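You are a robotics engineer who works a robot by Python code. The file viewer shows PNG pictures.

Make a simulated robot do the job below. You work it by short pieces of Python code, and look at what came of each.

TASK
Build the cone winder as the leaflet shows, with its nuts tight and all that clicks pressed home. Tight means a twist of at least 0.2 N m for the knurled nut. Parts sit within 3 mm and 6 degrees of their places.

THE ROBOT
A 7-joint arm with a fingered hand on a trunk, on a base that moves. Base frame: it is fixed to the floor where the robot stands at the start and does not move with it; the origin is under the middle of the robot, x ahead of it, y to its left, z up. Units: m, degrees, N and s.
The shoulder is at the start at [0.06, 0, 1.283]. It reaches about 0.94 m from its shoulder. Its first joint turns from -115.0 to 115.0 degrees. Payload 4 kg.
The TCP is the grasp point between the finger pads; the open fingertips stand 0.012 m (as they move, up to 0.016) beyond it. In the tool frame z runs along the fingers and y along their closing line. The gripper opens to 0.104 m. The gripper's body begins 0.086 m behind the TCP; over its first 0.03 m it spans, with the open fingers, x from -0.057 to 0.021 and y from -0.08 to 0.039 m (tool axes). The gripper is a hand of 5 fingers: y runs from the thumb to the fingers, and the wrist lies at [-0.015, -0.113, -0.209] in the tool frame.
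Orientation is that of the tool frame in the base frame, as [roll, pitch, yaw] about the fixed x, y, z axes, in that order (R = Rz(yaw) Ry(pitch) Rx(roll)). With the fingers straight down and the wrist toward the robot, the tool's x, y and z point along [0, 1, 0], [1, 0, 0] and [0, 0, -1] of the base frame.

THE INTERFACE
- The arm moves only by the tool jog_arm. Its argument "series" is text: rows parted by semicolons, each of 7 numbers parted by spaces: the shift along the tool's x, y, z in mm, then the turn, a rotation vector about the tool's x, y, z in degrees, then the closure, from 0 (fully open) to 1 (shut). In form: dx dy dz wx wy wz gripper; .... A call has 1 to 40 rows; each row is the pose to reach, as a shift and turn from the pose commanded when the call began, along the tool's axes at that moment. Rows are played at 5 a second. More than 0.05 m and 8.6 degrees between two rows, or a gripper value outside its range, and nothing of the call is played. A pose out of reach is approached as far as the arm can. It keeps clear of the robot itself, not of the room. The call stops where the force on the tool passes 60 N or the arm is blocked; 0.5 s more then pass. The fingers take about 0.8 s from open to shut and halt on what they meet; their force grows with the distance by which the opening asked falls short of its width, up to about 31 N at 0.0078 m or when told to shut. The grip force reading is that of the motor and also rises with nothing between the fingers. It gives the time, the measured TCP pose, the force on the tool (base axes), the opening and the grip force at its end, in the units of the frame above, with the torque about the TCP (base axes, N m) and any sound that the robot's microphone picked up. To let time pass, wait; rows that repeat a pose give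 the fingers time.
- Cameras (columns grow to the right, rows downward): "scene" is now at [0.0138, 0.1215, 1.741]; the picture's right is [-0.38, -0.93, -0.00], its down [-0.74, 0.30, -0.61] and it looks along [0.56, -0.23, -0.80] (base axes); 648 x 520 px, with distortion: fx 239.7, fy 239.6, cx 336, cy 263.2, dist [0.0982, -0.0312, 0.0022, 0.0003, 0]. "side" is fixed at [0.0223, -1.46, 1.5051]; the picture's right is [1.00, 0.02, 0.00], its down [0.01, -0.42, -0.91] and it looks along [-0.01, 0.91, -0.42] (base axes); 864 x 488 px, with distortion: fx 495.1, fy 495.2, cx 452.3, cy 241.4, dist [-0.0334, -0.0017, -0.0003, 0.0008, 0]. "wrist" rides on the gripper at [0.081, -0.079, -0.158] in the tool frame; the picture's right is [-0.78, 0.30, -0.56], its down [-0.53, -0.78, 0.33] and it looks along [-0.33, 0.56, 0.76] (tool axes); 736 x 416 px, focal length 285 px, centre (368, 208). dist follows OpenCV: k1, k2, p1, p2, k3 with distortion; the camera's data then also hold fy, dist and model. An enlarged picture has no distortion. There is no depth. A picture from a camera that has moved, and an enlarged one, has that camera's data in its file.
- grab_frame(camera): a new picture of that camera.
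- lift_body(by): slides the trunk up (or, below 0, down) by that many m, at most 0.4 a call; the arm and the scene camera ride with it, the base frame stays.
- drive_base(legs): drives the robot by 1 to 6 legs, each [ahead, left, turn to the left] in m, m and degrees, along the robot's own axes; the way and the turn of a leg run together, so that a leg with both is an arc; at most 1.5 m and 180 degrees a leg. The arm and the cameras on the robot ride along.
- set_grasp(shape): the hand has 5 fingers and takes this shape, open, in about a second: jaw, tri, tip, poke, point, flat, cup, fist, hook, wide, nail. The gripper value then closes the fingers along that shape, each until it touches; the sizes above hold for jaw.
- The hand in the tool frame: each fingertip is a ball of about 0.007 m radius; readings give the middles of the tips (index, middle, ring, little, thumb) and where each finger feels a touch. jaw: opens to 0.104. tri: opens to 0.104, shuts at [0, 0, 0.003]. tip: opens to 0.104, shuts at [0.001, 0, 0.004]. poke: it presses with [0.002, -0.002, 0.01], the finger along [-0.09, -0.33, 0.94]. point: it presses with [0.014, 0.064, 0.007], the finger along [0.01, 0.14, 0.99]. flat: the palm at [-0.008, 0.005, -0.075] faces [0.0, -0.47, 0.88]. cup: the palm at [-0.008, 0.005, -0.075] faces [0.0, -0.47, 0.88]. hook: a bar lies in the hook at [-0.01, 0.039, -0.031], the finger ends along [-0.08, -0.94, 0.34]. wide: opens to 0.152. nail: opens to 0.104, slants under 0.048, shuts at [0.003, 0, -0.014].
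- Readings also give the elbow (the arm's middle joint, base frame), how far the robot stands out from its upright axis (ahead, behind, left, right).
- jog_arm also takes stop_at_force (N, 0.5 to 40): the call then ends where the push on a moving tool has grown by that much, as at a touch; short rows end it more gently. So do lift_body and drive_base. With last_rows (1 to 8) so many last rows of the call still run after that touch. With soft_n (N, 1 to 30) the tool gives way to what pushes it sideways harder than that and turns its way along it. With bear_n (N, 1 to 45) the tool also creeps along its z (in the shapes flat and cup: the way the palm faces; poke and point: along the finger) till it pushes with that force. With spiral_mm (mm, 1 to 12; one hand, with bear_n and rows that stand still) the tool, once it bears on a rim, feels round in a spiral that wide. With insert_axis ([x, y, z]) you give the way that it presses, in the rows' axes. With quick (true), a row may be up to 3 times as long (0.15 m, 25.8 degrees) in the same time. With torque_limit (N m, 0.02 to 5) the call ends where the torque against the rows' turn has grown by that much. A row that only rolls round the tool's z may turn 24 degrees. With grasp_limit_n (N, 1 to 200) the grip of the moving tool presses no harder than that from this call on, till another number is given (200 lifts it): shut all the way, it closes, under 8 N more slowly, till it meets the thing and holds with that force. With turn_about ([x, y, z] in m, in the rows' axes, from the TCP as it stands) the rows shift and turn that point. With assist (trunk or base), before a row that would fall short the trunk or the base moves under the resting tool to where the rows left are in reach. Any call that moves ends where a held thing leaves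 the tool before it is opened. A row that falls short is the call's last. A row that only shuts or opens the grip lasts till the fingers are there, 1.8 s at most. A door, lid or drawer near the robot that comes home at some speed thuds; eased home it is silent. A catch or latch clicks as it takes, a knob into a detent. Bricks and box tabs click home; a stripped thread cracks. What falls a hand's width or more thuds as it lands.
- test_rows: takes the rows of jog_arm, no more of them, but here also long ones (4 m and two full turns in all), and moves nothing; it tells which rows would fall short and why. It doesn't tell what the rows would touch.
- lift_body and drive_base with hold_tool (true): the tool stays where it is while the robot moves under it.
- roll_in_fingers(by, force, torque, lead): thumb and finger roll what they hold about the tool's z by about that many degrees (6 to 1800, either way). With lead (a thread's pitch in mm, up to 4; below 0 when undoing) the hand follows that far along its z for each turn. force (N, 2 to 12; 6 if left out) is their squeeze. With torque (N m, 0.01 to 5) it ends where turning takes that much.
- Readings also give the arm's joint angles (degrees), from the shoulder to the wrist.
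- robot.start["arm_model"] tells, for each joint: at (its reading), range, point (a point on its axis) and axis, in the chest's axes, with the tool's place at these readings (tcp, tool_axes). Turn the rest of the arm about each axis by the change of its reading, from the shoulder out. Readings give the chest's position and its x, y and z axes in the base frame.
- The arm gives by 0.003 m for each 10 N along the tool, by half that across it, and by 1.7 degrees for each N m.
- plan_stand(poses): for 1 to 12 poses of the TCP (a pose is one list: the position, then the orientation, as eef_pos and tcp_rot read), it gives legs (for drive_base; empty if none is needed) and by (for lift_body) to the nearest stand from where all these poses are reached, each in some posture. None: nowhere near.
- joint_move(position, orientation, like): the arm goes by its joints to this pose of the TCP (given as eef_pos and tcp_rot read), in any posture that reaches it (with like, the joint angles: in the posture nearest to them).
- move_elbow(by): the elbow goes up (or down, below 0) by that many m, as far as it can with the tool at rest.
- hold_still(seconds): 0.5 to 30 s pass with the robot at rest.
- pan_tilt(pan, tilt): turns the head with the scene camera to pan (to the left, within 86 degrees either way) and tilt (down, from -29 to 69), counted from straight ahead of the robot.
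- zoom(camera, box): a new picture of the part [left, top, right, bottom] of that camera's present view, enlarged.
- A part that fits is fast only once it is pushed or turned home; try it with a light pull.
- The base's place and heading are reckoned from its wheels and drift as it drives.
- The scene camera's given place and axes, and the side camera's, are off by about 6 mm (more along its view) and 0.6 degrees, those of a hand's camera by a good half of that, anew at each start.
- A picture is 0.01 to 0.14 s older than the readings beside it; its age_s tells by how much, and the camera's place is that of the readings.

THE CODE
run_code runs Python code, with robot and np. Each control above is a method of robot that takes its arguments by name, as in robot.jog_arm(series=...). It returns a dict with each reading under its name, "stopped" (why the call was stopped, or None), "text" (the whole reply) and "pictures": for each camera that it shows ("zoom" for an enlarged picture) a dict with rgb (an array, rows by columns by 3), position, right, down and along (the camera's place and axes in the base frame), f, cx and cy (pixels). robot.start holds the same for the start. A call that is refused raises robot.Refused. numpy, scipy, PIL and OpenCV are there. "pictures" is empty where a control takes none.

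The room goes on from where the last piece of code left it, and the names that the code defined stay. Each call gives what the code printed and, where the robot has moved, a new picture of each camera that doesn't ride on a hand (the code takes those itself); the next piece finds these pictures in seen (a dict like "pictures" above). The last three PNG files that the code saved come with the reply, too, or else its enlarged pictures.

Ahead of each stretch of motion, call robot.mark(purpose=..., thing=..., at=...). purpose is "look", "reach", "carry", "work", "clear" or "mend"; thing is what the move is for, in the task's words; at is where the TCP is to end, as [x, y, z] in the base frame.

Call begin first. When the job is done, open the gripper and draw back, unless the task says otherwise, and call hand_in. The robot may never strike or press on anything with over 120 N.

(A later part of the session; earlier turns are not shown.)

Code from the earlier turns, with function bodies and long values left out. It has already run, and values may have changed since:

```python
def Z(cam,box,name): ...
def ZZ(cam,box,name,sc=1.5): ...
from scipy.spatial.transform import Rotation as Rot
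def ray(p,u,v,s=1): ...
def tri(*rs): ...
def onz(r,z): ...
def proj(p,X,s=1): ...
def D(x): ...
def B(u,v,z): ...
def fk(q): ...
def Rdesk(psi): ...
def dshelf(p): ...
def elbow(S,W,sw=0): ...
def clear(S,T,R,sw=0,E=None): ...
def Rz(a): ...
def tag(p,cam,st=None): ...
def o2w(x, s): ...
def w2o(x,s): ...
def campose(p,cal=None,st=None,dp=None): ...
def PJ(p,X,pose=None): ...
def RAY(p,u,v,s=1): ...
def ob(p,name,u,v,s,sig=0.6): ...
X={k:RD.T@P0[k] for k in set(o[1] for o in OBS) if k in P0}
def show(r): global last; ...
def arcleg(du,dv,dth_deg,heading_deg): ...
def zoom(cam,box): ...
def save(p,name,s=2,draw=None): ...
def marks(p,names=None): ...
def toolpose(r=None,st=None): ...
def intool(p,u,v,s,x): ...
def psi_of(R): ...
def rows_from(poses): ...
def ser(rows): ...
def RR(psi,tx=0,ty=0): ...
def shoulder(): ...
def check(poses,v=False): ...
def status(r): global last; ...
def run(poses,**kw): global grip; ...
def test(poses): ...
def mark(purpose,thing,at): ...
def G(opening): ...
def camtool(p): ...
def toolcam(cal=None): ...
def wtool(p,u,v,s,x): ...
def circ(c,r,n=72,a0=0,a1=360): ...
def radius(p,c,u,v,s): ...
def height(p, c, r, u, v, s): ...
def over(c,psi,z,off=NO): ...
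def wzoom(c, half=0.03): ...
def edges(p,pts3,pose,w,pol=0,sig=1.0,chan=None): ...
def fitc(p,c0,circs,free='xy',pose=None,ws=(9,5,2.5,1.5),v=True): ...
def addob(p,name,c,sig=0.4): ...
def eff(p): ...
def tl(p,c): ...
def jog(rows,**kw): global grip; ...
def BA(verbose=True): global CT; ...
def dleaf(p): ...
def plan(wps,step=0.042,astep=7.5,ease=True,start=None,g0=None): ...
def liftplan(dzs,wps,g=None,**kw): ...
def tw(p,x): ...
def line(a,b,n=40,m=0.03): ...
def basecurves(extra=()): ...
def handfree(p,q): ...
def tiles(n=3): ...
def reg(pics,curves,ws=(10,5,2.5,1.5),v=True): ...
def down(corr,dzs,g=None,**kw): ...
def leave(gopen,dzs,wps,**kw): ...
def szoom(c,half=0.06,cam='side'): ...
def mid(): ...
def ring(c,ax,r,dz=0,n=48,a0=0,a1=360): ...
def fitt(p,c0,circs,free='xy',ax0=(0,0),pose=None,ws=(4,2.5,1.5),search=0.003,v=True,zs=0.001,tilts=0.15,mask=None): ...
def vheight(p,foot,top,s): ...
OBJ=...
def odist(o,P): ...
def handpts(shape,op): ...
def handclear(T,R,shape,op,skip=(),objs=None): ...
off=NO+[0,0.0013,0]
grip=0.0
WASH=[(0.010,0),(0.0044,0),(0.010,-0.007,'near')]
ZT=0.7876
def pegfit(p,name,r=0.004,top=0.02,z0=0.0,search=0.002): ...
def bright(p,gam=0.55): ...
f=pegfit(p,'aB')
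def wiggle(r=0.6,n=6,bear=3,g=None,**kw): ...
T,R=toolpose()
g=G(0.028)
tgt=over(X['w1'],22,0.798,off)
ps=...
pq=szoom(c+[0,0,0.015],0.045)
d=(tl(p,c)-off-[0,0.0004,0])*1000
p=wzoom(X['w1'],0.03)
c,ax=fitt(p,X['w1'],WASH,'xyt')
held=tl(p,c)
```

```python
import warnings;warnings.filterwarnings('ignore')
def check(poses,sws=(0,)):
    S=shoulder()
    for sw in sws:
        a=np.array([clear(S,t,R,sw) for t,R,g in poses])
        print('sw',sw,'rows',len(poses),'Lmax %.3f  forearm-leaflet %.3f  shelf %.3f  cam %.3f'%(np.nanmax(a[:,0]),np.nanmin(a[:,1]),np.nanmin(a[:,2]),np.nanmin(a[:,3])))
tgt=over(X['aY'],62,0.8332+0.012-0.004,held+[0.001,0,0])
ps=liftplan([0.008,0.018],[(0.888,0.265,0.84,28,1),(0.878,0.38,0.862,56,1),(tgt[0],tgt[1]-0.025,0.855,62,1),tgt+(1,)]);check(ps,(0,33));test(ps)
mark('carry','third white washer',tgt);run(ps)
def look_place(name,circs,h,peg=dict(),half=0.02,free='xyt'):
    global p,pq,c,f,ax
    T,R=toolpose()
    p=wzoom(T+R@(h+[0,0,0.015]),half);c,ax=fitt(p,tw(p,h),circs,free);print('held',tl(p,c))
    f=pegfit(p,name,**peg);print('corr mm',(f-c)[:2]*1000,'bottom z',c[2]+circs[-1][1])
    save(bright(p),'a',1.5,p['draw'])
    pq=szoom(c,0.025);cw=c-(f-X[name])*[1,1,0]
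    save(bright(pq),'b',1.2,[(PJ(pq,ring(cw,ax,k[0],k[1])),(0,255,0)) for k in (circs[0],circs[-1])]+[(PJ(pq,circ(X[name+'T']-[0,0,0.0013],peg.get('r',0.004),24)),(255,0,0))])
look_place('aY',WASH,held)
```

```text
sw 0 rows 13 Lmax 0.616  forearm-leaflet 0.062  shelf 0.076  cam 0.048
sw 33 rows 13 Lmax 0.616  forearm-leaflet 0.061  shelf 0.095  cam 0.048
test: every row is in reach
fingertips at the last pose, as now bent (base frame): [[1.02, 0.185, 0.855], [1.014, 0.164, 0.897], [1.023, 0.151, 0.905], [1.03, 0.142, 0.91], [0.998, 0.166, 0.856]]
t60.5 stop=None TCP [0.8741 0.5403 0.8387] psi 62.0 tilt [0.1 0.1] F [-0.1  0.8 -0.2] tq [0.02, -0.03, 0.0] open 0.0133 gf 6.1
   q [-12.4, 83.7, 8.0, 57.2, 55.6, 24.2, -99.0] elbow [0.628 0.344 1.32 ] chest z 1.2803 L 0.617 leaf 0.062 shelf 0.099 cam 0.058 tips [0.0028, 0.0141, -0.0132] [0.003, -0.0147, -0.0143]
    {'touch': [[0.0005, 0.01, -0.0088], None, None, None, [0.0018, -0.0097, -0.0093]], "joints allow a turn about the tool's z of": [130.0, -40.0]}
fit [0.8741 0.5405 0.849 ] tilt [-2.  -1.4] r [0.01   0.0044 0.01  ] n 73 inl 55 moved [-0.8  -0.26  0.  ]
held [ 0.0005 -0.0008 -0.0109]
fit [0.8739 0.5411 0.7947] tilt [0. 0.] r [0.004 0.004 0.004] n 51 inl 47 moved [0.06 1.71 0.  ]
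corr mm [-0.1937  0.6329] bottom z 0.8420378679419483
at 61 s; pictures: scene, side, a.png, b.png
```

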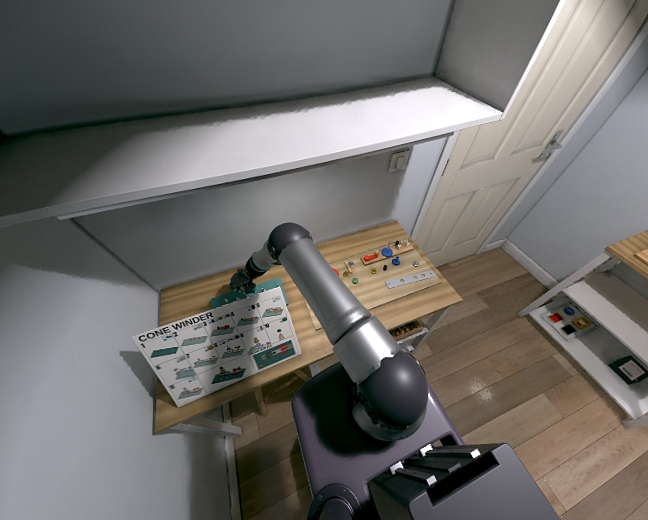

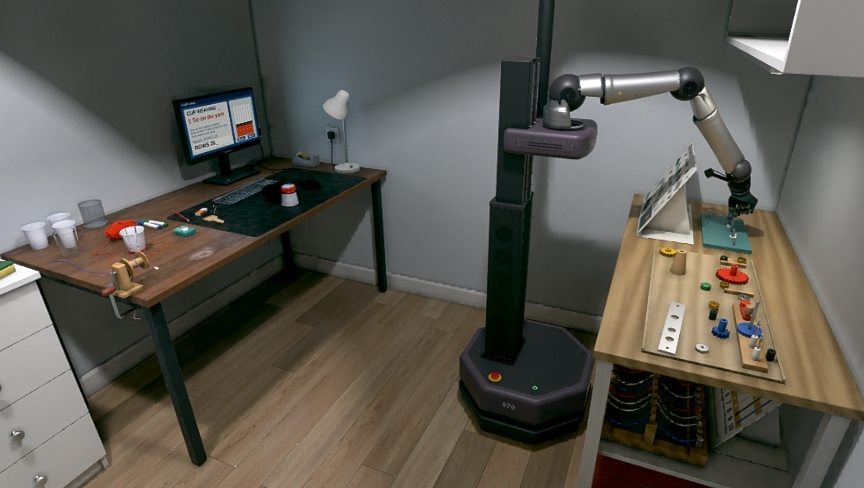

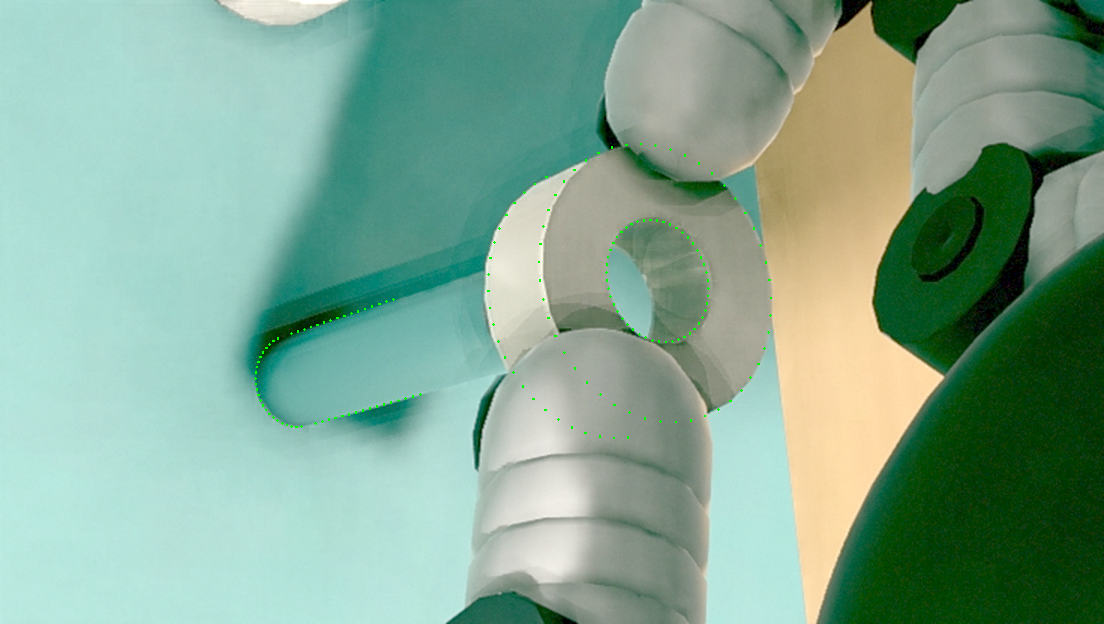

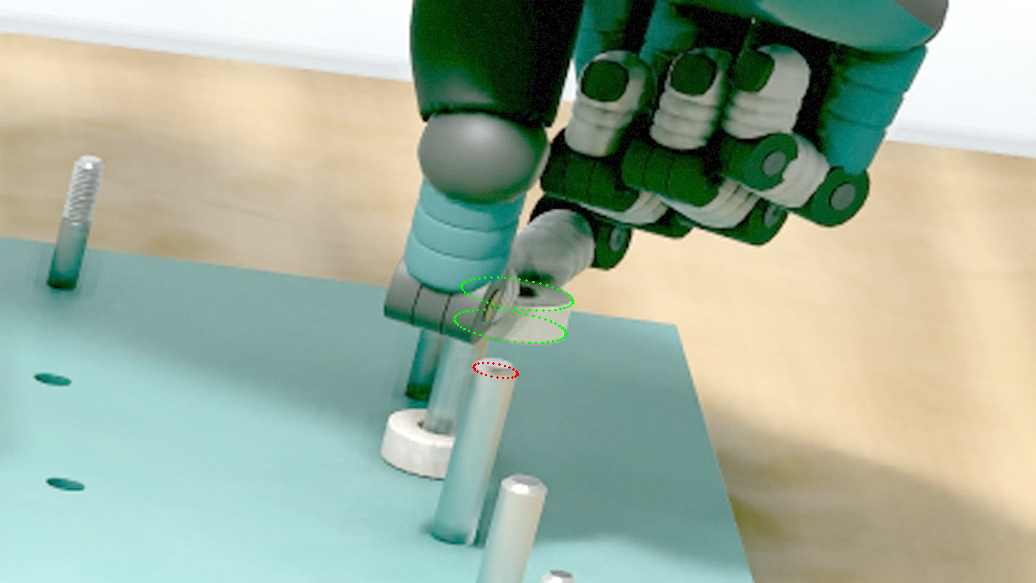

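```python
r=down((f-c)[:2],[3,6,8,10,12,15,19,23,26],stop_at_force=5)
T,R=toolpose();p=wzoom(T+R@(held+[0,0,0.01]),0.03);save(bright(p),'a',1.2,marks(p,['aY','aYT']))
```

```text
t62.7 stop=stopped in row 8: the force on the tool changed by as much as was asked; the commanded pose now lies on the row's line, as far along as the tool got TCP [0.8753 0.5392 0.8246] psi 62.0 tilt [0.1 0.1] F [-0.4  1.8  0.1] tq [-0.02, 0.0, 0.0] open 0.0138 gf 5.9
   q [-12.3, 86.0, 8.4, 55.0, 55.1, 24.0, -99.1] elbow [0.628 0.344 1.305] chest z 1.2802 L 0.623 leaf 0.054 shelf 0.107 cam 0.066 tips [0.0036, 0.013, -0.014] [0.003, -0.0147, -0.0143]
    {'touch': [[0.0006, 0.0081, -0.0097], None, None, None, [-0.0005, -0.0101, -0.0078]], "joints allow a turn about the tool's z of": [130.0, -40.0], 'stopped in row 8': "the force on the tool changed by as much as was asked; the commanded pose now lies on the row's line, as far along as the tool got"}
at 63 s; pictures: scene, side, a.png
```

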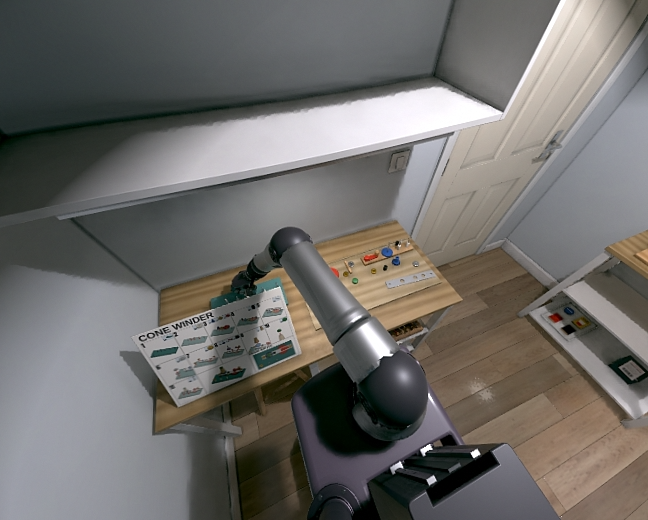

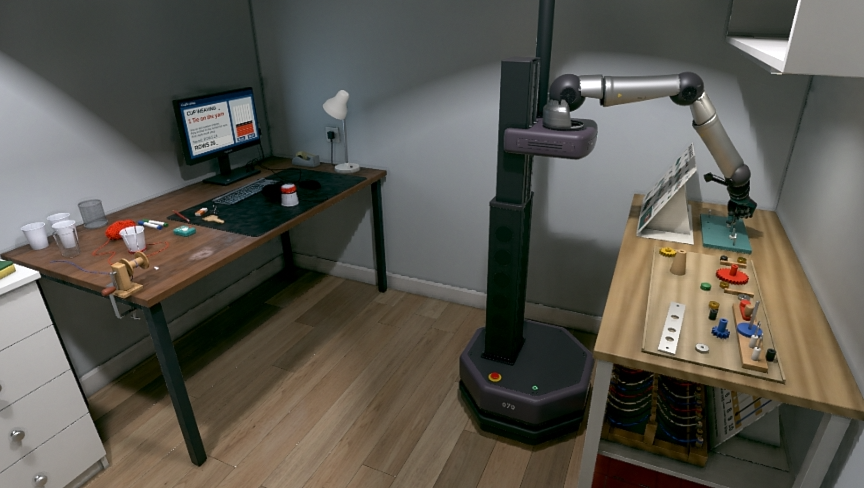

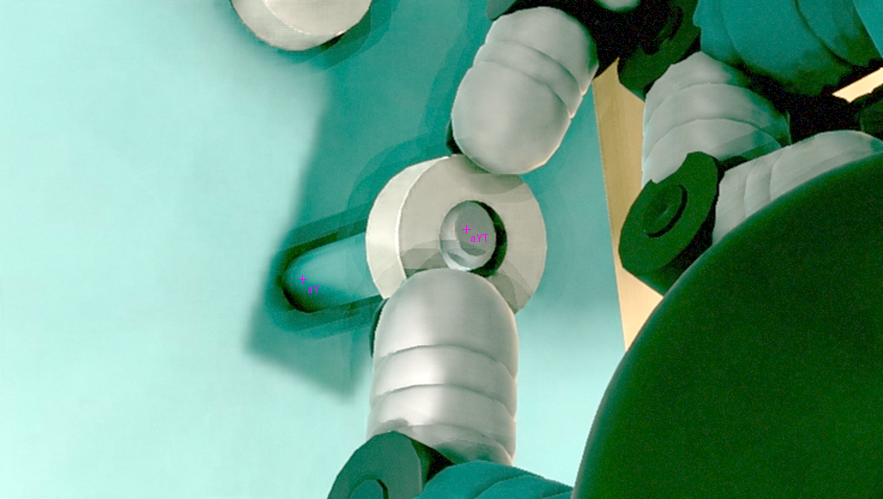

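```python
r=wiggle(0.4,6)
T,R=toolpose();p=wzoom(T+R@(held+[0,0,0.01]),0.03);save(bright(p),'a',1,marks(p,['aY','aYT']))
del OBJ['w1']
sy=szoom(X['yellow'],0.04,'scene');save(sy,'b',1.5,marks(sy))
sy2=szoom(X['yellow'],0.04,'side');save(sy2,'c',1.2,marks(sy2))
```

```text
t64.1 stop=None TCP [0.8754 0.5398 0.8213] psi 62.0 tilt [0.1 0.1] F [0.4 2.2 1.3] tq [0.0, 0.03, 0.0] open 0.0137 gf 6.3
   q [-12.3, 86.6, 8.5, 54.5, 55.0, 24.0, -99.2] elbow [0.63  0.342 1.3  ] chest z 1.2803 L 0.625 leaf 0.052 shelf 0.109 cam 0.068 tips [0.0036, 0.013, -0.014] [0.003, -0.0147, -0.0143]
    {'touch': [[0.0011, 0.0097, -0.009], None, None, None, [-0.0006, -0.0098, -0.008]], "joints allow a turn about the tool's z of": [130.0, -40.0]}
at 64 s; pictures: scene, side, a.png, b.png, c.png
```

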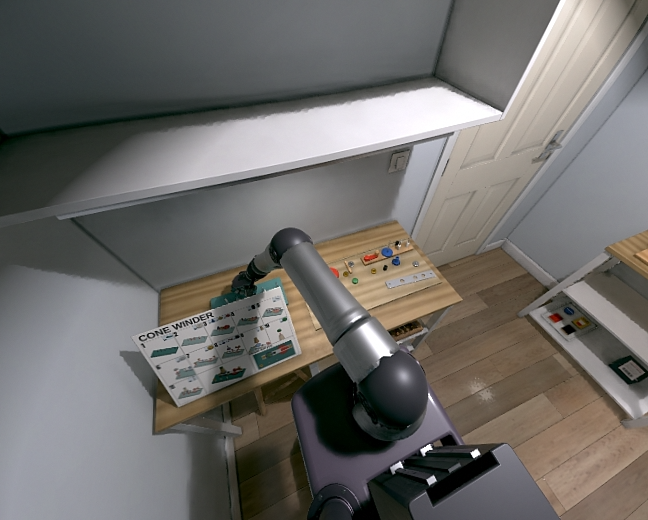

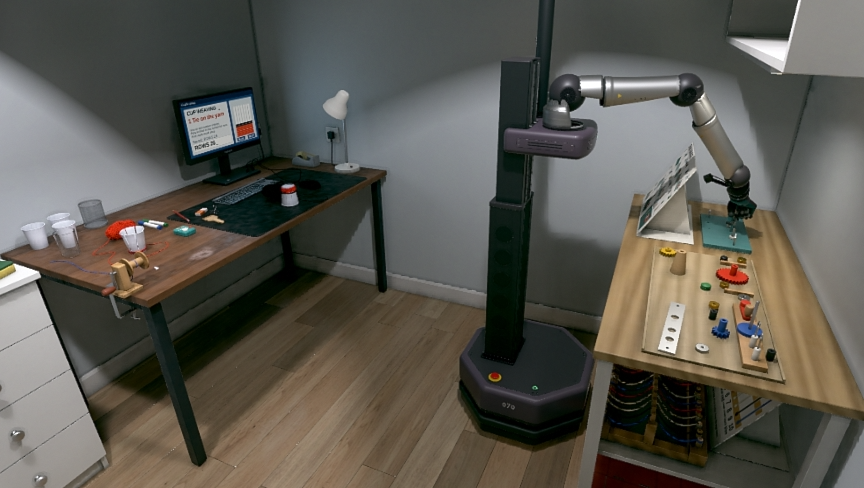

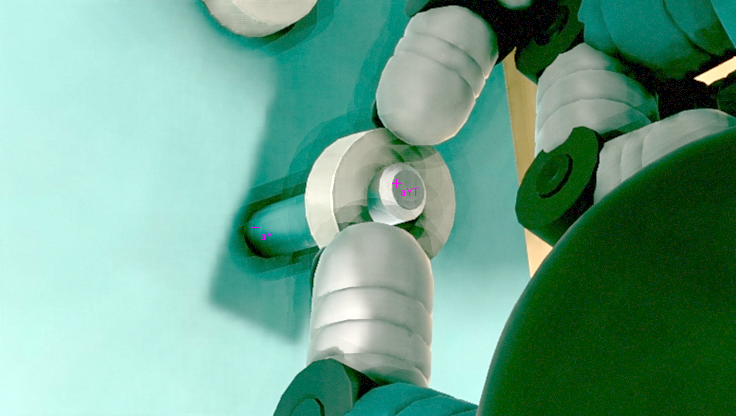

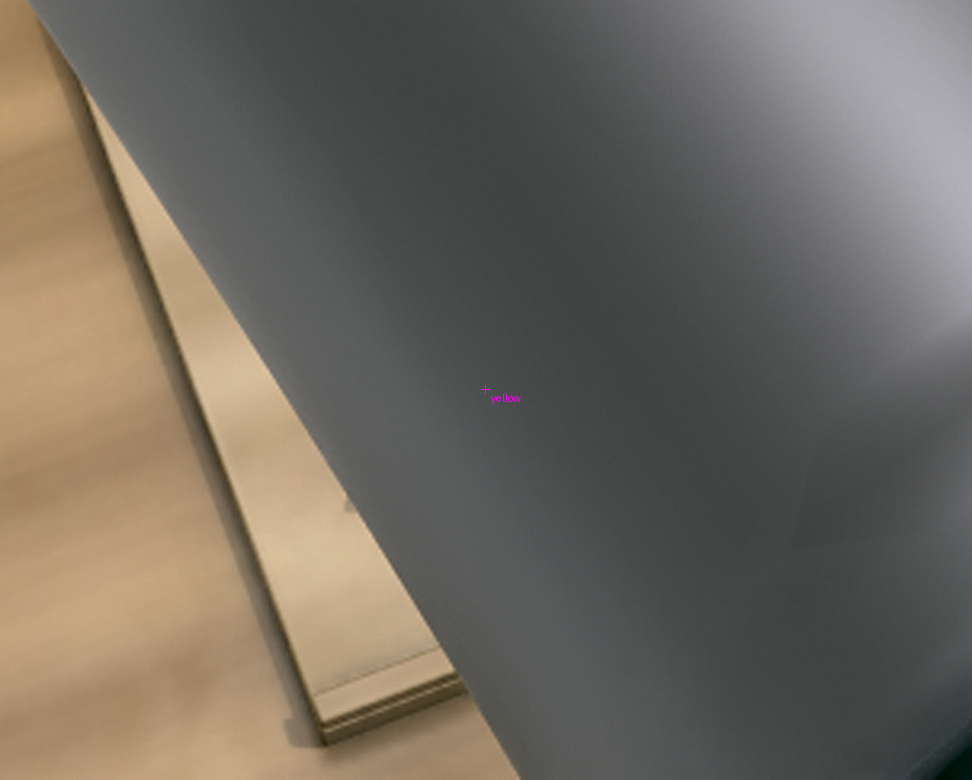

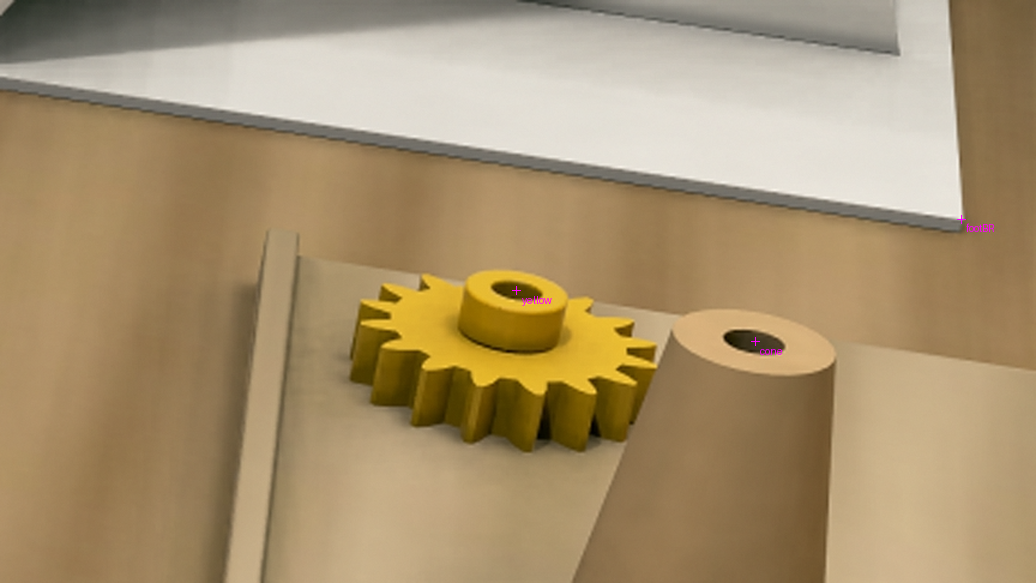

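```python
g=G(0.028);ZY=X['yellow'][2];print(X['yellow'])
tgt=over(X['yellow'],62,ZY+0.006)
ps=leave(g,[0.012,0.028],[(0.875,0.51,0.857,62,g),(0.86,0.37,0.86,62,g),(0.77,0.285,0.858,62,g),(tgt[0]+0.012,tgt[1],0.838,62,g),tgt+(g,)]);check(ps,(0,20));test(ps)
print(min(handclear(t,R_,'nail',0.028) for t,R_,_ in ps))
mark('reach','yellow gear',tgt);run(ps)
HUB=[(0.0085,0),(0.0044,0),(0.0085,-0.008,'near')]
p=wzoom(X['yellow'],0.04);c,ax=fitt(p,X['yellow'],HUB,'xyr');print(tl(p,c),mid());save(p,'a',1.5,p['draw'])
pq=szoom(X['aY']+[0,0,0.02],0.045);save(pq,'b',1.2)
```

```text
[0.6651 0.2698 0.8076]
sw 0 rows 15 Lmax 0.625  forearm-leaflet 0.050  shelf 0.076  cam 0.045
sw 20 rows 15 Lmax 0.625  forearm-leaflet 0.051  shelf 0.084  cam 0.045
test: every row is in reach
fingertips at the last pose, as now bent (base frame): [[0.726, 0.011, 0.826], [0.723, -0.009, 0.871], [0.731, -0.023, 0.878], [0.739, -0.032, 0.882], [0.705, -0.008, 0.827]]
[(np.float64(11.9), 'yellow', 'thumb'), (np.float64(65.7), 'cone', 'thumb'), (np.float64(112.9), 'black', 'little')]
t68.8 stop=None TCP [0.6666 0.2675 0.8124] psi 62.0 tilt [0.  0.2] F [-0.6  0.3 -0.5] tq [0.02, 0.0, -0.02] open 0.0284 gf 0.1
   q [47.2, 82.6, 30.9, 102.4, 46.7, 7.4, -149.2] elbow [0.521 0.013 1.324] chest z 1.2778 L 0.439 leaf 0.138 shelf 0.193 cam 0.199 tips [0.0024, 0.0217, -0.0139] [0.0019, -0.0219, -0.0153]
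    {"joints allow a turn about the tool's z of": [30.0, -170.0]}
fit [0.665  0.2704 0.8076] tilt [0. 0.] r [0.0089 0.0044 0.0085] n 114 inl 107 moved [-0.08  0.62  0.  ]
[0.003  0.0018 0.004 ] [ 0.0022 -0.0001 -0.0146]
at 69 s; pictures: scene, side, a.png, b.png
```

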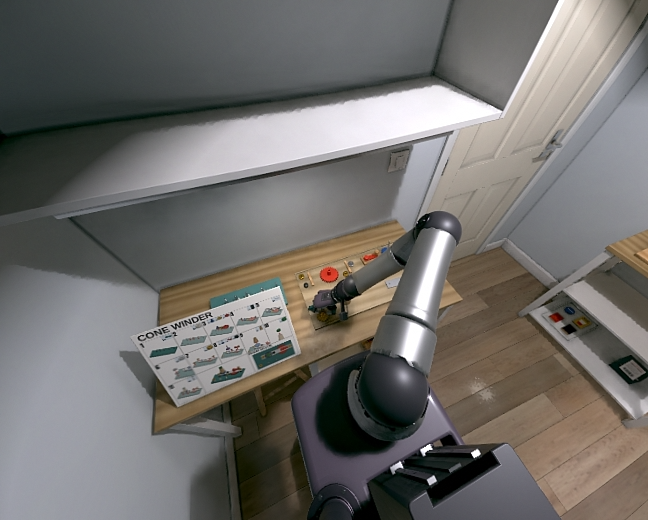

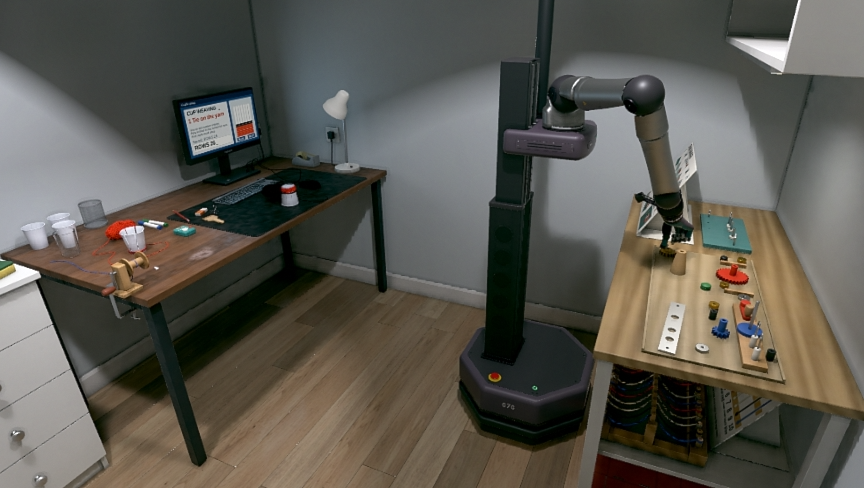

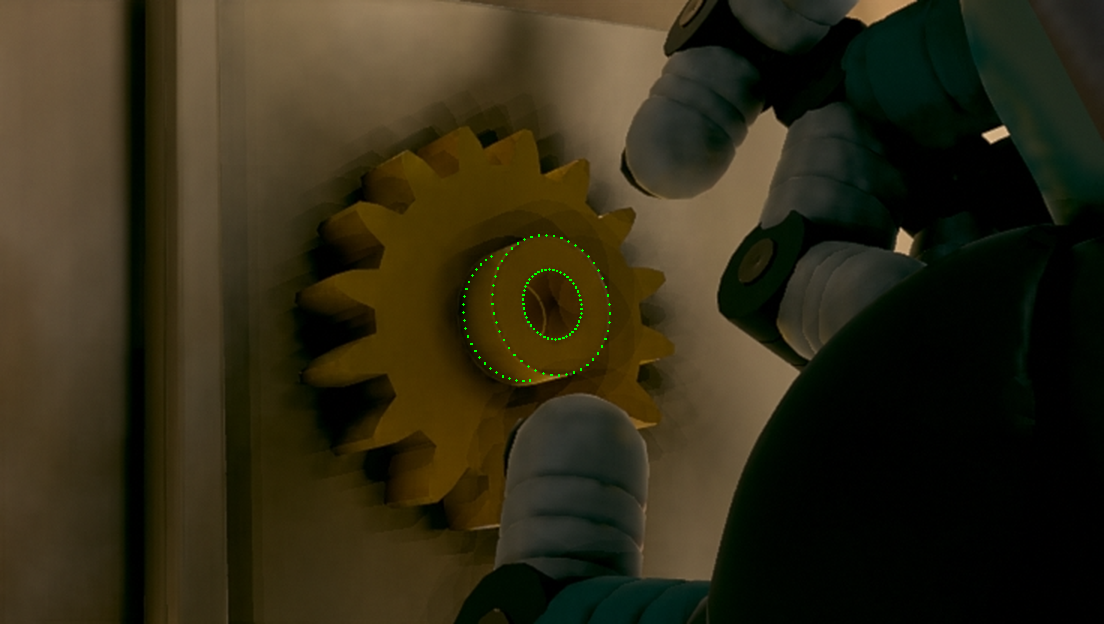

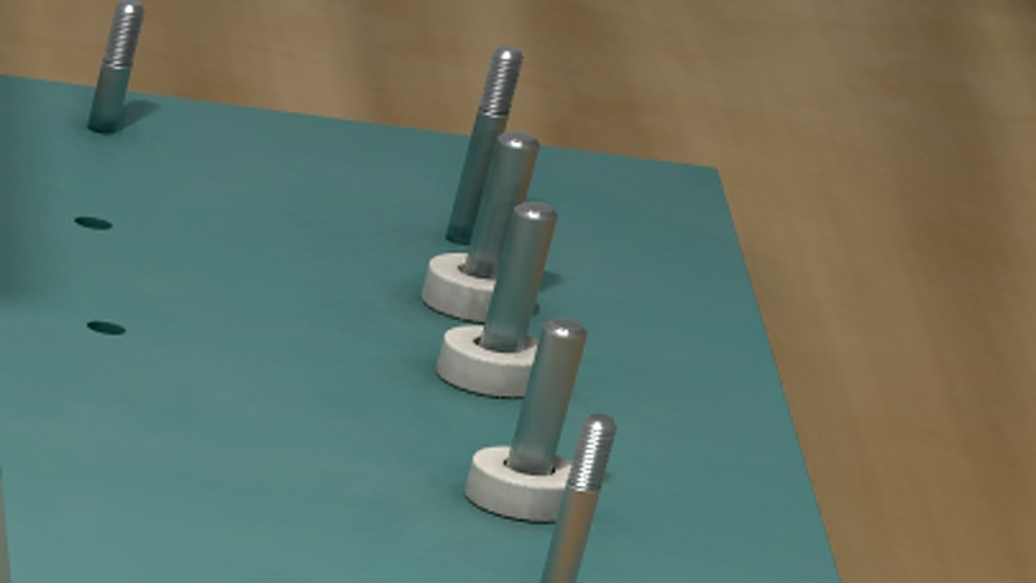

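```python
HUB=[(0.009,0),(0.0044,0),(0.009,-0.008,'near')]
d=(tl(p,c)-mid())*1000;print(d)
jog([[d[0],d[1],6,0,0,0,grip],[d[0],d[1],15,0,0,0,grip]])
jog([[0,0,0,0,0,0,grip]]*3,bear_n=3)
jog([[0,0,0,0,0,0,1]]*1,bear_n=3,grasp_limit_n=8)
p=wzoom(X['yellow'],0.03);c,ax=fitt(p,X['yellow'],HUB,'xyt');held=tl(p,c);print(held,eff(p)[0]);save(bright(p),'a',1.2,p['draw'])
```

```text
[ 0.8843  1.9102 18.5706]
t69.8 stop=None TCP [0.6678 0.2699 0.7974] psi 62.0 tilt [0.  0.1] F [-0.3  0.2 -1.4] tq [-0.01, -0.02, 0.01] open 0.0284 gf 0.0
   q [47.1, 85.4, 31.1, 100.5, 45.9, 6.7, -149.6] elbow [0.525 0.011 1.306] chest z 1.2778 L 0.448 leaf 0.137 shelf 0.196 cam 0.192 tips [0.0024, 0.0217, -0.0139] [0.0019, -0.0219, -0.0153]
    {"joints allow a turn about the tool's z of": [30.0, -170.0]}
t70.8 stop=None TCP [0.6672 0.2705 0.7947] psi 62.0 tilt [0.  0.2] F [-0.4 -0.4 -0.4] tq [0.0, 0.0, 0.0] open 0.0284 gf 0.1
   q [47.3, 86.0, 31.1, 100.2, 45.6, 6.6, -149.7] elbow [0.524 0.01  1.302] chest z 1.2778 L 0.449 leaf 0.136 shelf 0.198 cam 0.191 tips [0.0024, 0.0217, -0.0139] [0.0019, -0.0219, -0.0153]
    {'mean force': [0.02, 0.15, 0.12], "joints allow a turn about the tool's z of": [30.0, -170.0]}
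t72.8 stop=None TCP [0.6676 0.2711 0.7938] psi 62.0 tilt [-0.1  0.2] F [-0.6 -0.3  3.5] tq [0.03, -0.05, 0.02] open 0.0126 gf 7.4
   q [47.3, 86.2, 31.1, 100.0, 45.5, 6.7, -149.8] elbow [0.519 0.011 1.302] chest z 1.2778 L 0.450 leaf 0.136 shelf 0.203 cam 0.190 tips [0.0029, 0.0123, -0.0136] [0.0031, -0.0146, -0.0148]
    {'touch': [[0.0021, 0.0092, -0.0091], None, None, None, [0.0036, -0.0094, -0.0141]], "joints allow a turn about the tool's z of": [30.0, -170.0]}
fit [0.6648 0.2687 0.8076] tilt [0.6 0. ] r [0.009  0.0044 0.009 ] n 91 inl 78 moved [-0.34 -1.07  0.  ]
[ 0.0023 -0.0009 -0.0146] [0.6672 0.2685 0.793 ]
at 73 s; pictures: scene, side, a.png
```

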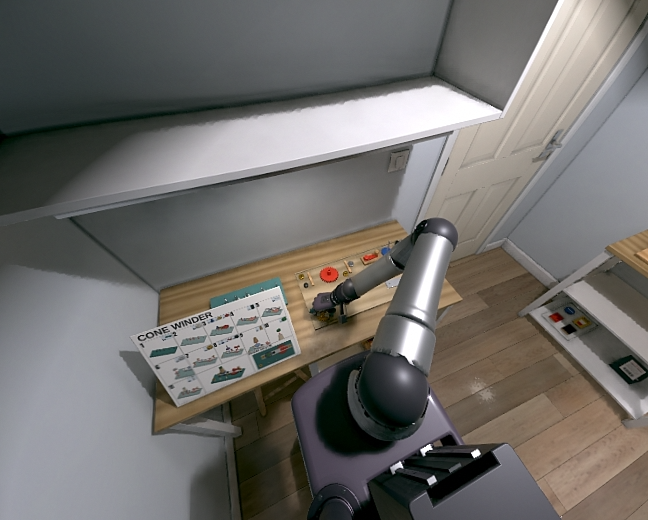

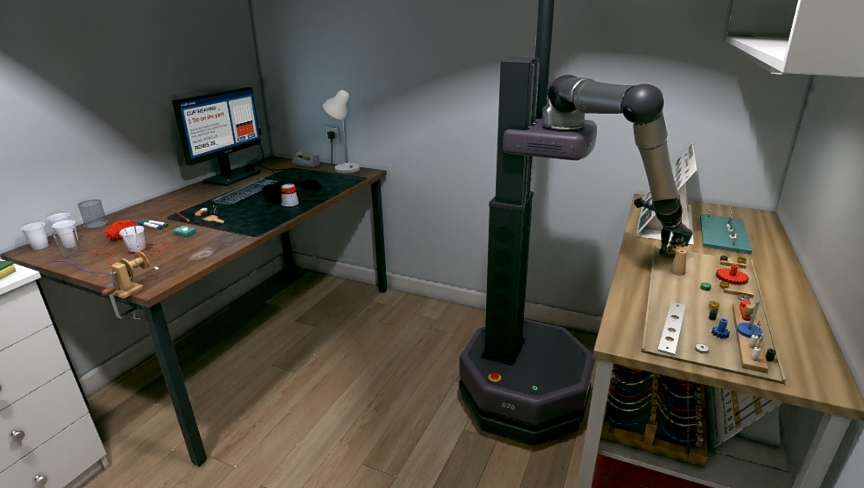

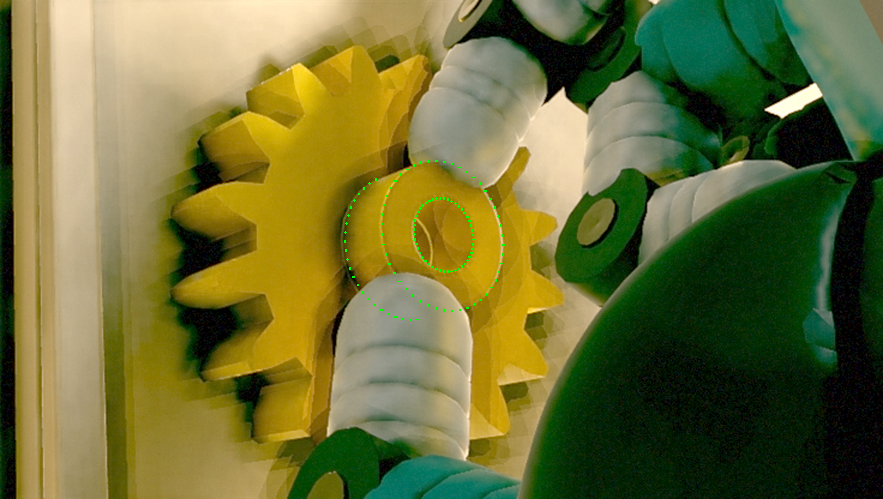

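```python
del OBJ['yellow']
tgt=over(X['aY'],62,0.8332+0.011+0.0054,held)
ps=liftplan([0.008,0.018],[(0.695,0.272,0.845,62,1),(0.80,0.29,0.865,62,1),(0.868,0.385,0.866,62,1),(tgt[0],tgt[1]-0.025,0.861,62,1),tgt+(1,)]);check(ps,(0,30))
mark('carry','yellow gear',tgt);run(ps)
T,R=toolpose()
p=wzoom(T+R@(held+[0,0,0.025]),0.035);c,ax=fitt(p,tw(p,held),HUB,'xyt');print('held',tl(p,c))
save(bright(p),'a',1.5,p['draw']+[(PJ(p,circ(X['aY']+[0,0,dz],r_)),(255,0,0)) for dz,r_ in((0.007,0.01),(0.007,0.0044))])
pp=zoom('wrist',[200,20,480,200]);save(bright(pp),'c',2,marks(pp))
pq=szoom(c,0.025);save(bright(pq),'b',1.2,[(PJ(pq,ring(c,ax,r_,dz)),(0,255,0)) for r_,dz in((0.009,0),(0.0262,-0.008),(0.0262,-0.02))]+[(PJ(pq,circ(X['aYT']-[0,0,0.0013],0.004,24)),(255,0,0))])
```

```text
sw 0 rows 14 Lmax 0.614  forearm-leaflet 0.067  shelf 0.075  cam 0.047
sw 30 rows 14 Lmax 0.614  forearm-leaflet 0.067  shelf 0.091  cam 0.047
t76.1 stop=None TCP [0.8755 0.5396 0.8474] psi 61.9 tilt [ 0.1 -0.4] F [-0.5  0.1 -0.2] tq [0.02, 0.03, -0.02] open 0.0122 gf 3.1
   q [-10.5, 82.1, 11.7, 59.0, 49.5, 22.1, -96.0] elbow [0.627 0.332 1.325] chest z 1.2773 L 0.612 leaf 0.066 shelf 0.096 cam 0.054 tips [0.0027, 0.0124, -0.0129] [0.0031, -0.0146, -0.0148]
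    {'touch': [[0.0019, 0.0079, -0.0121], None, None, None, [0.0047, -0.0104, -0.0152]], "joints allow a turn about the tool's z of": [130.0, -50.0]}
fit [0.8725 0.5384 0.8616] tilt [-1.6  3.4] r [0.009  0.0044 0.009 ] n 86 inl 78 moved [-0.43 -0.04  0.  ]
held [ 0.0026 -0.0012 -0.0146]
at 76 s; pictures: scene, side, a.png, c.png, b.png
```

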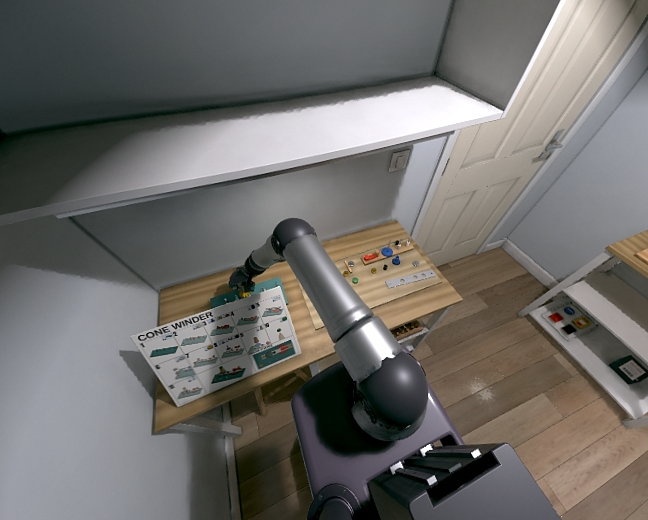

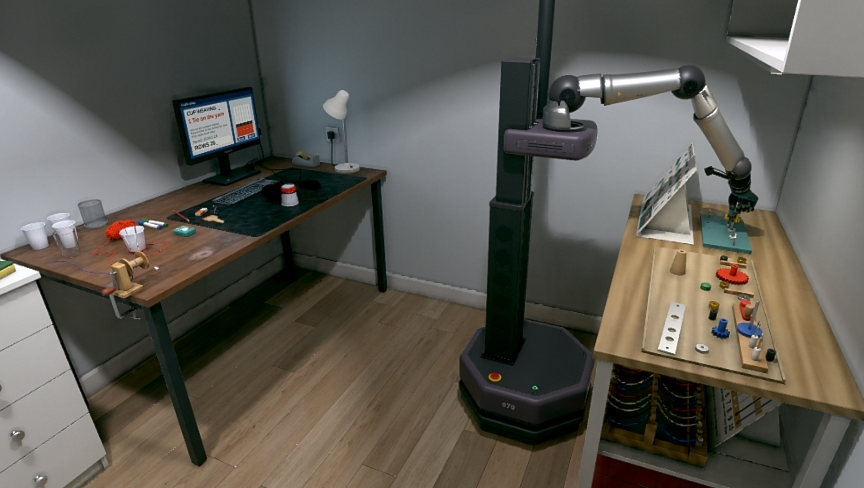

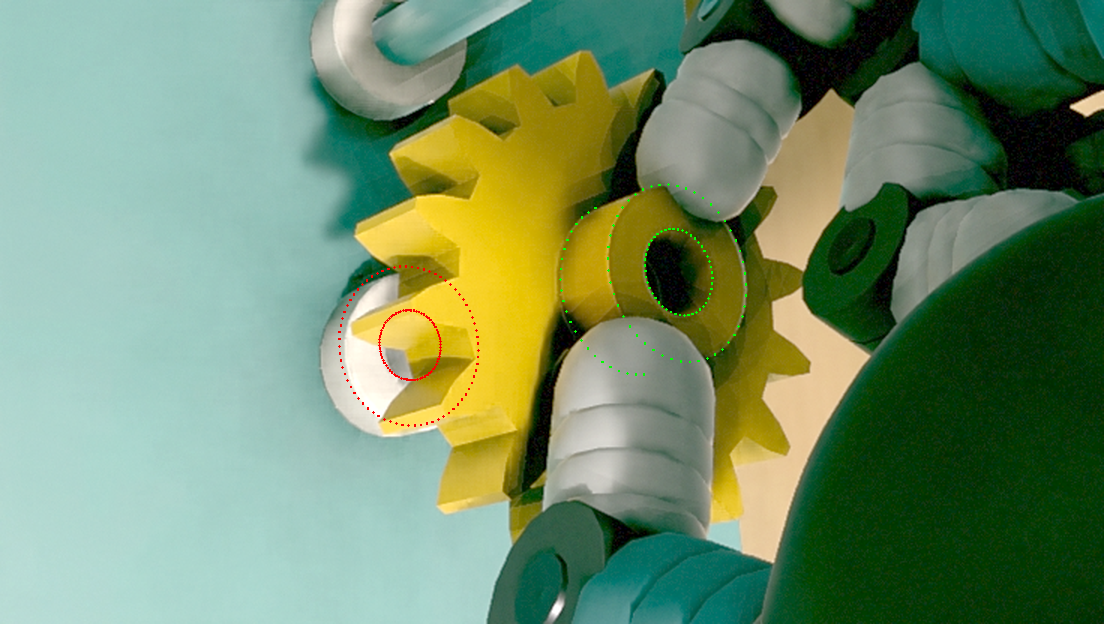

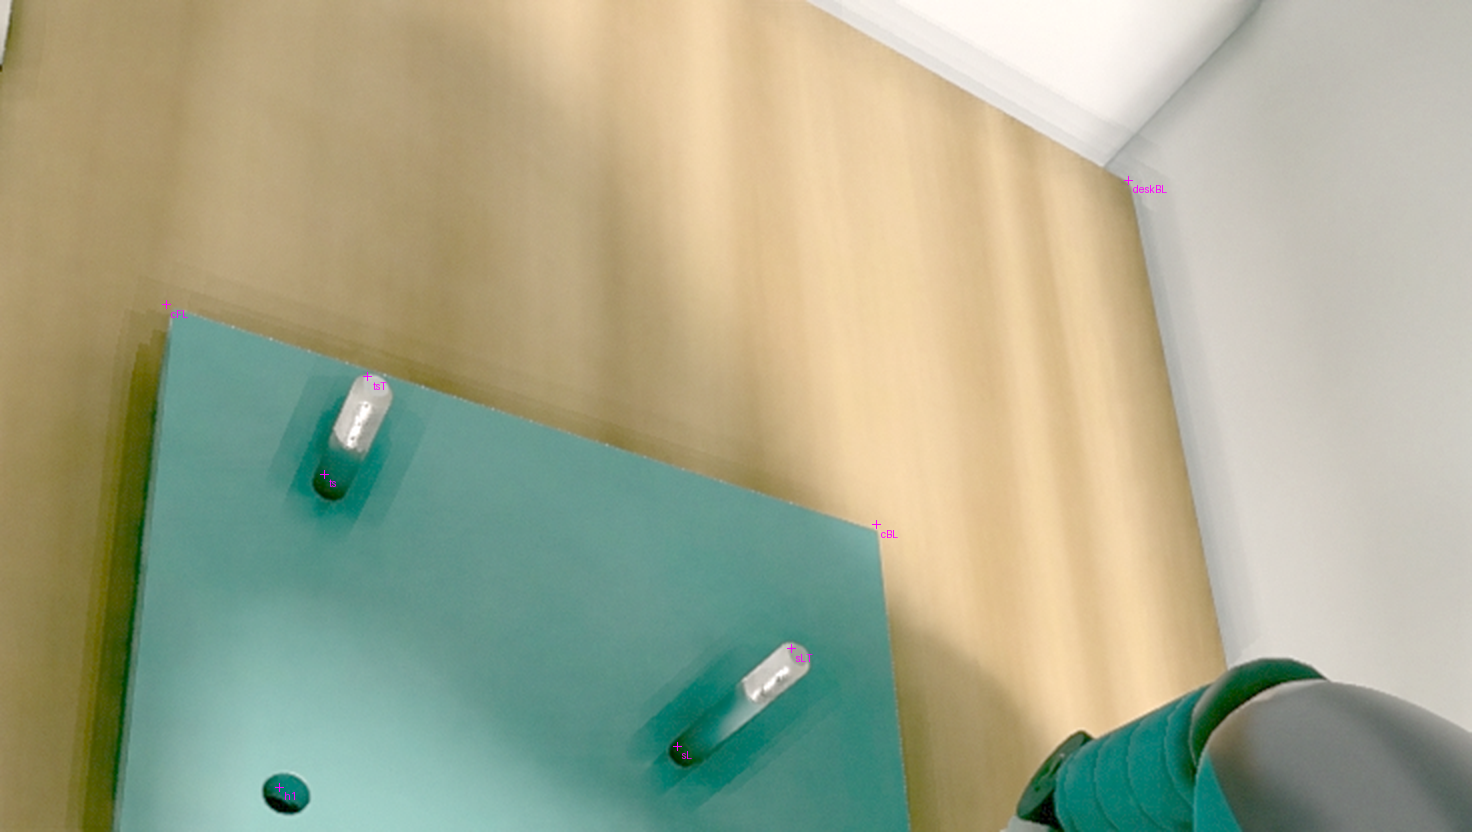

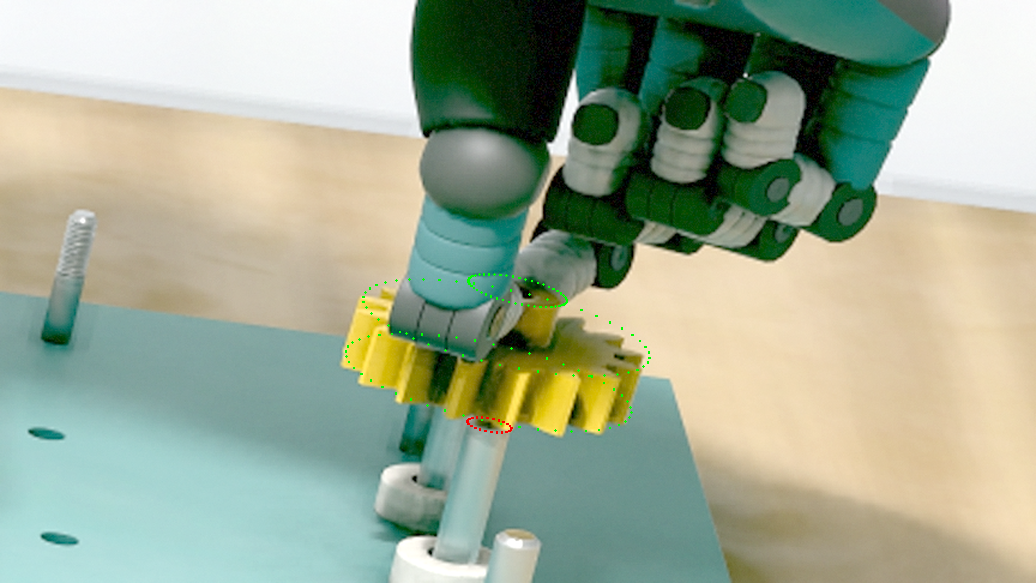

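```python
for k,uv in {'cFL':(171,309),'cBL':(878,530),'h1':(286,793),'ts':(331,483),'tsT':(374,383),'sL':(686,751),'sLT':(797,653)}.items(): ob(pp,k,*uv,2,0.6)
q=wzoom(X['h2'],0.02);cc=fitc(q,X['h2'],[(0.0036,0)],'xy');addob(q,'h2',cc,0.5)
POSN=0.0008;BA()
def pinc(name,r,z0,z1,cam):
    c_=X[name];az=np.arctan2(*(cam-c_)[[1,0]]);hd=np.linalg.norm((cam-c_)[:2]);out=[]
    for sg in(1,-1):
        a=az+sg*np.arccos(r/hd);b=c_+[r*np.cos(a),r*np.sin(a),0];out.append(line(b+[0,0,z0],b+[0,0,z1],14))
    return out
PINS={'ts':(0.003,0.001,0.027),'sL':(0.003,0.001,0.041),'sR':(0.003,0.001,0.041),'aB':(0.004,0.012,0.036),'aY':(0.004,0.012,0.036),'aR':(0.004,0.012,0.036)}
def reg(pics,curves,ws=(9,5,2.5,1.5),v=True,pri=np.array([.001]*3+[.001]*3)):
    dp=np.zeros(6)
    for w_ in ws:
        pose=campose(pics[0],dp=dp);E=[]
        for p in pics:
            for cv_ in curves:
                if ((cv_-pose[0])@pose[1][:,2]).min()<0.02: continue
                e=edges(p,cv_,pose,w_);ok=e[2]&handfree(p,e[0])&(e[3]>0.2)
                if ok.sum()>2: E.append((p,cv_[ok],e[0][ok],e[1][ok]))
        def res(x):
            pose=campose(pics[0],dp=x)
            return np.r_[np.concatenate([np.sum((PJ(p,c_,pose)-q)*n,1) for p,c_,q,n in E]),np.tile(x/pri*0.5,9)]
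        s=least_squares(res,dp,x_scale=1e-4,loss='cauchy',f_scale=max(0.6,w_/5));dp=s.x
    e=s.fun[:-54]
    if v: print('reg dp',np.round(dp[:3]*1e3,2),np.round(np.degrees(dp[3:]),3),'n',len(e),'inl',int((np.abs(e)<0.8).sum()),'med %.2f'%np.median(np.abs(e)))
    return dp
def regbase(skip=(),extra=()):
    ts_=tiles();cam=campose(ts_[0])[0]
    return reg(ts_,basecurves([c_ for k,v in PINS.items() if k not in skip for c_ in pinc(k,*v,cam)]+list(extra)))
def axv(ax): return Rot.from_rotvec([ax[0],ax[1],0]).apply([0,0,1.])
dp=regbase(['aY']);p['dp']=dp;p['draw']=[]
c,ax=fitt(p,tw(p,held),HUB,'xyt');print('held',tl(p,c),'bottom err mm',(c-0.02*axv(ax)-X['aYT'])*1000)
save(bright(pq),'b',1.2,[(PJ(pq,ring(c,ax,r_,dz)),(0,255,0)) for r_,dz in((0.009,0),(0.0262,-0.008),(0.0262,-0.02))]+[(PJ(pq,circ(X['aYT']-[0,0,0.0013],0.004,24)),(255,0,0))])
```

```text
fit [0.8029 0.5388 0.7947] r [0.0036] n 48 inl 48 med 0.24 moved [ 1.15 -0.77  0.  ]
rms 0.48 bad []
wrist [-3.03 -3.79 -0.29] [-0.568 -0.156 -0.39 ] stand [ 0.0008 -0.0011 -0.0069] dp mm 0.83 deg 0.064
reg dp [-1.   -0.18 -0.05] [ 0.02   0.004 -0.01 ] n 203 inl 201 med 0.23
fit [0.8719 0.5382 0.8613] tilt [-1.6  3.3] r [0.009  0.0044 0.009 ] n 88 inl 79 moved [-0.43 -0.04  0.  ]
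held [ 0.0026 -0.0012 -0.0146] bottom err mm [-3.5471 -0.7216  8.099 ]
at 76 s; pictures: b.png
```

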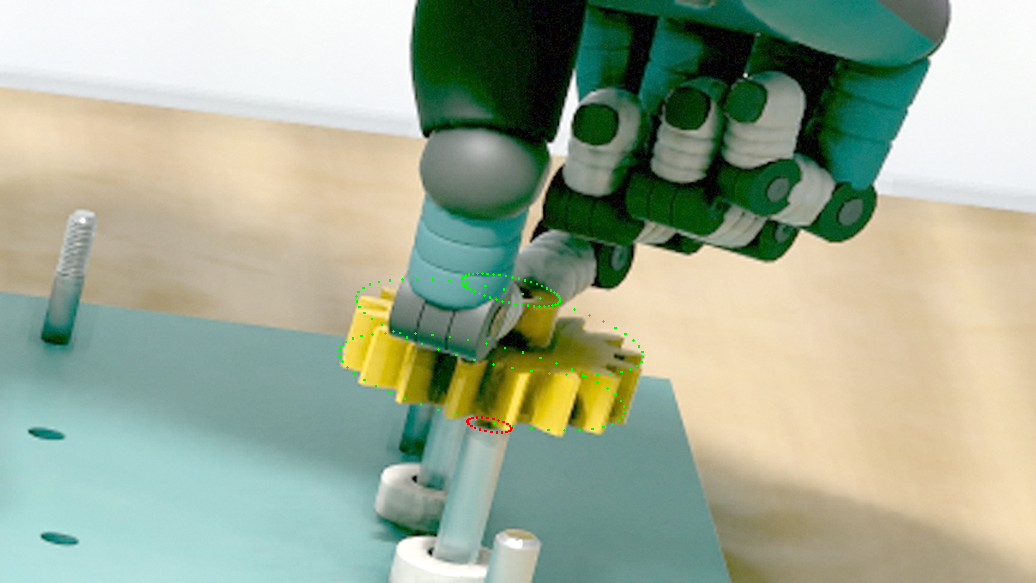

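```python
def insert_rows(b,ax,corr,dzs,yaw=0,n=2,g=None):
    """turn the tool about the part's point b so that its tilt ax goes (and by yaw), shift by corr, sink by dzs (mm); the first n rows share the correction"""
    T,R=toolpose();g=grip if g is None else g;rows=[]
    bl=R@tl(p,b)   # lever from TCP to b
    for i,dz in enumerate(dzs):
        s=min(1,(i+1)/n);Q=Rot.from_rotvec([0,0,np.radians(yaw)*s])*Rot.from_rotvec(-s*np.array([ax[0],ax[1],0]))
        d=bl-Q.apply(bl)+np.array([corr[0]*s,corr[1]*s,-dz/1000])
        rows.append(np.r_[R.T@d*1000,np.degrees(R.T@Q.as_rotvec()),g])
    return rows
b=c-0.02*axv(ax)
mark('carry','yellow gear',(0.877,0.540,0.812))
r=jog(insert_rows(b,ax,(0.0033,0.0007),[1.5,4,6,8,10,13,17,22,27,32,35]),stop_at_force=6)
T,R=toolpose();p=wzoom(T+R@(held+[0,0,0.01]),0.035);save(bright(p),'a',1.2,marks(p,['aY','aYT']))
```

```text
t79.0 stop=None TCP [0.878  0.5405 0.8125] psi 61.9 tilt [-2.9 -2.4] F [-1.4 -1.2  0.2] tq [0.01, -0.04, -0.02] open 0.0117 gf 3.2
   q [-6.5, 88.5, 19.3, 56.2, 49.9, 17.1, -105.7] elbow [0.633 0.308 1.286] chest z 1.2774 L 0.619 leaf 0.038 shelf 0.117 cam 0.070 tips [0.0025, 0.0124, -0.0133] [0.0029, -0.0175, -0.0152]
    {'touch': [[0.0016, 0.007, -0.0122], None, None, None, [0.0037, -0.0102, -0.0143]], "joints allow a turn about the tool's z of": [130.0, -40.0]}
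at 79 s; pictures: scene, side, a.png
```

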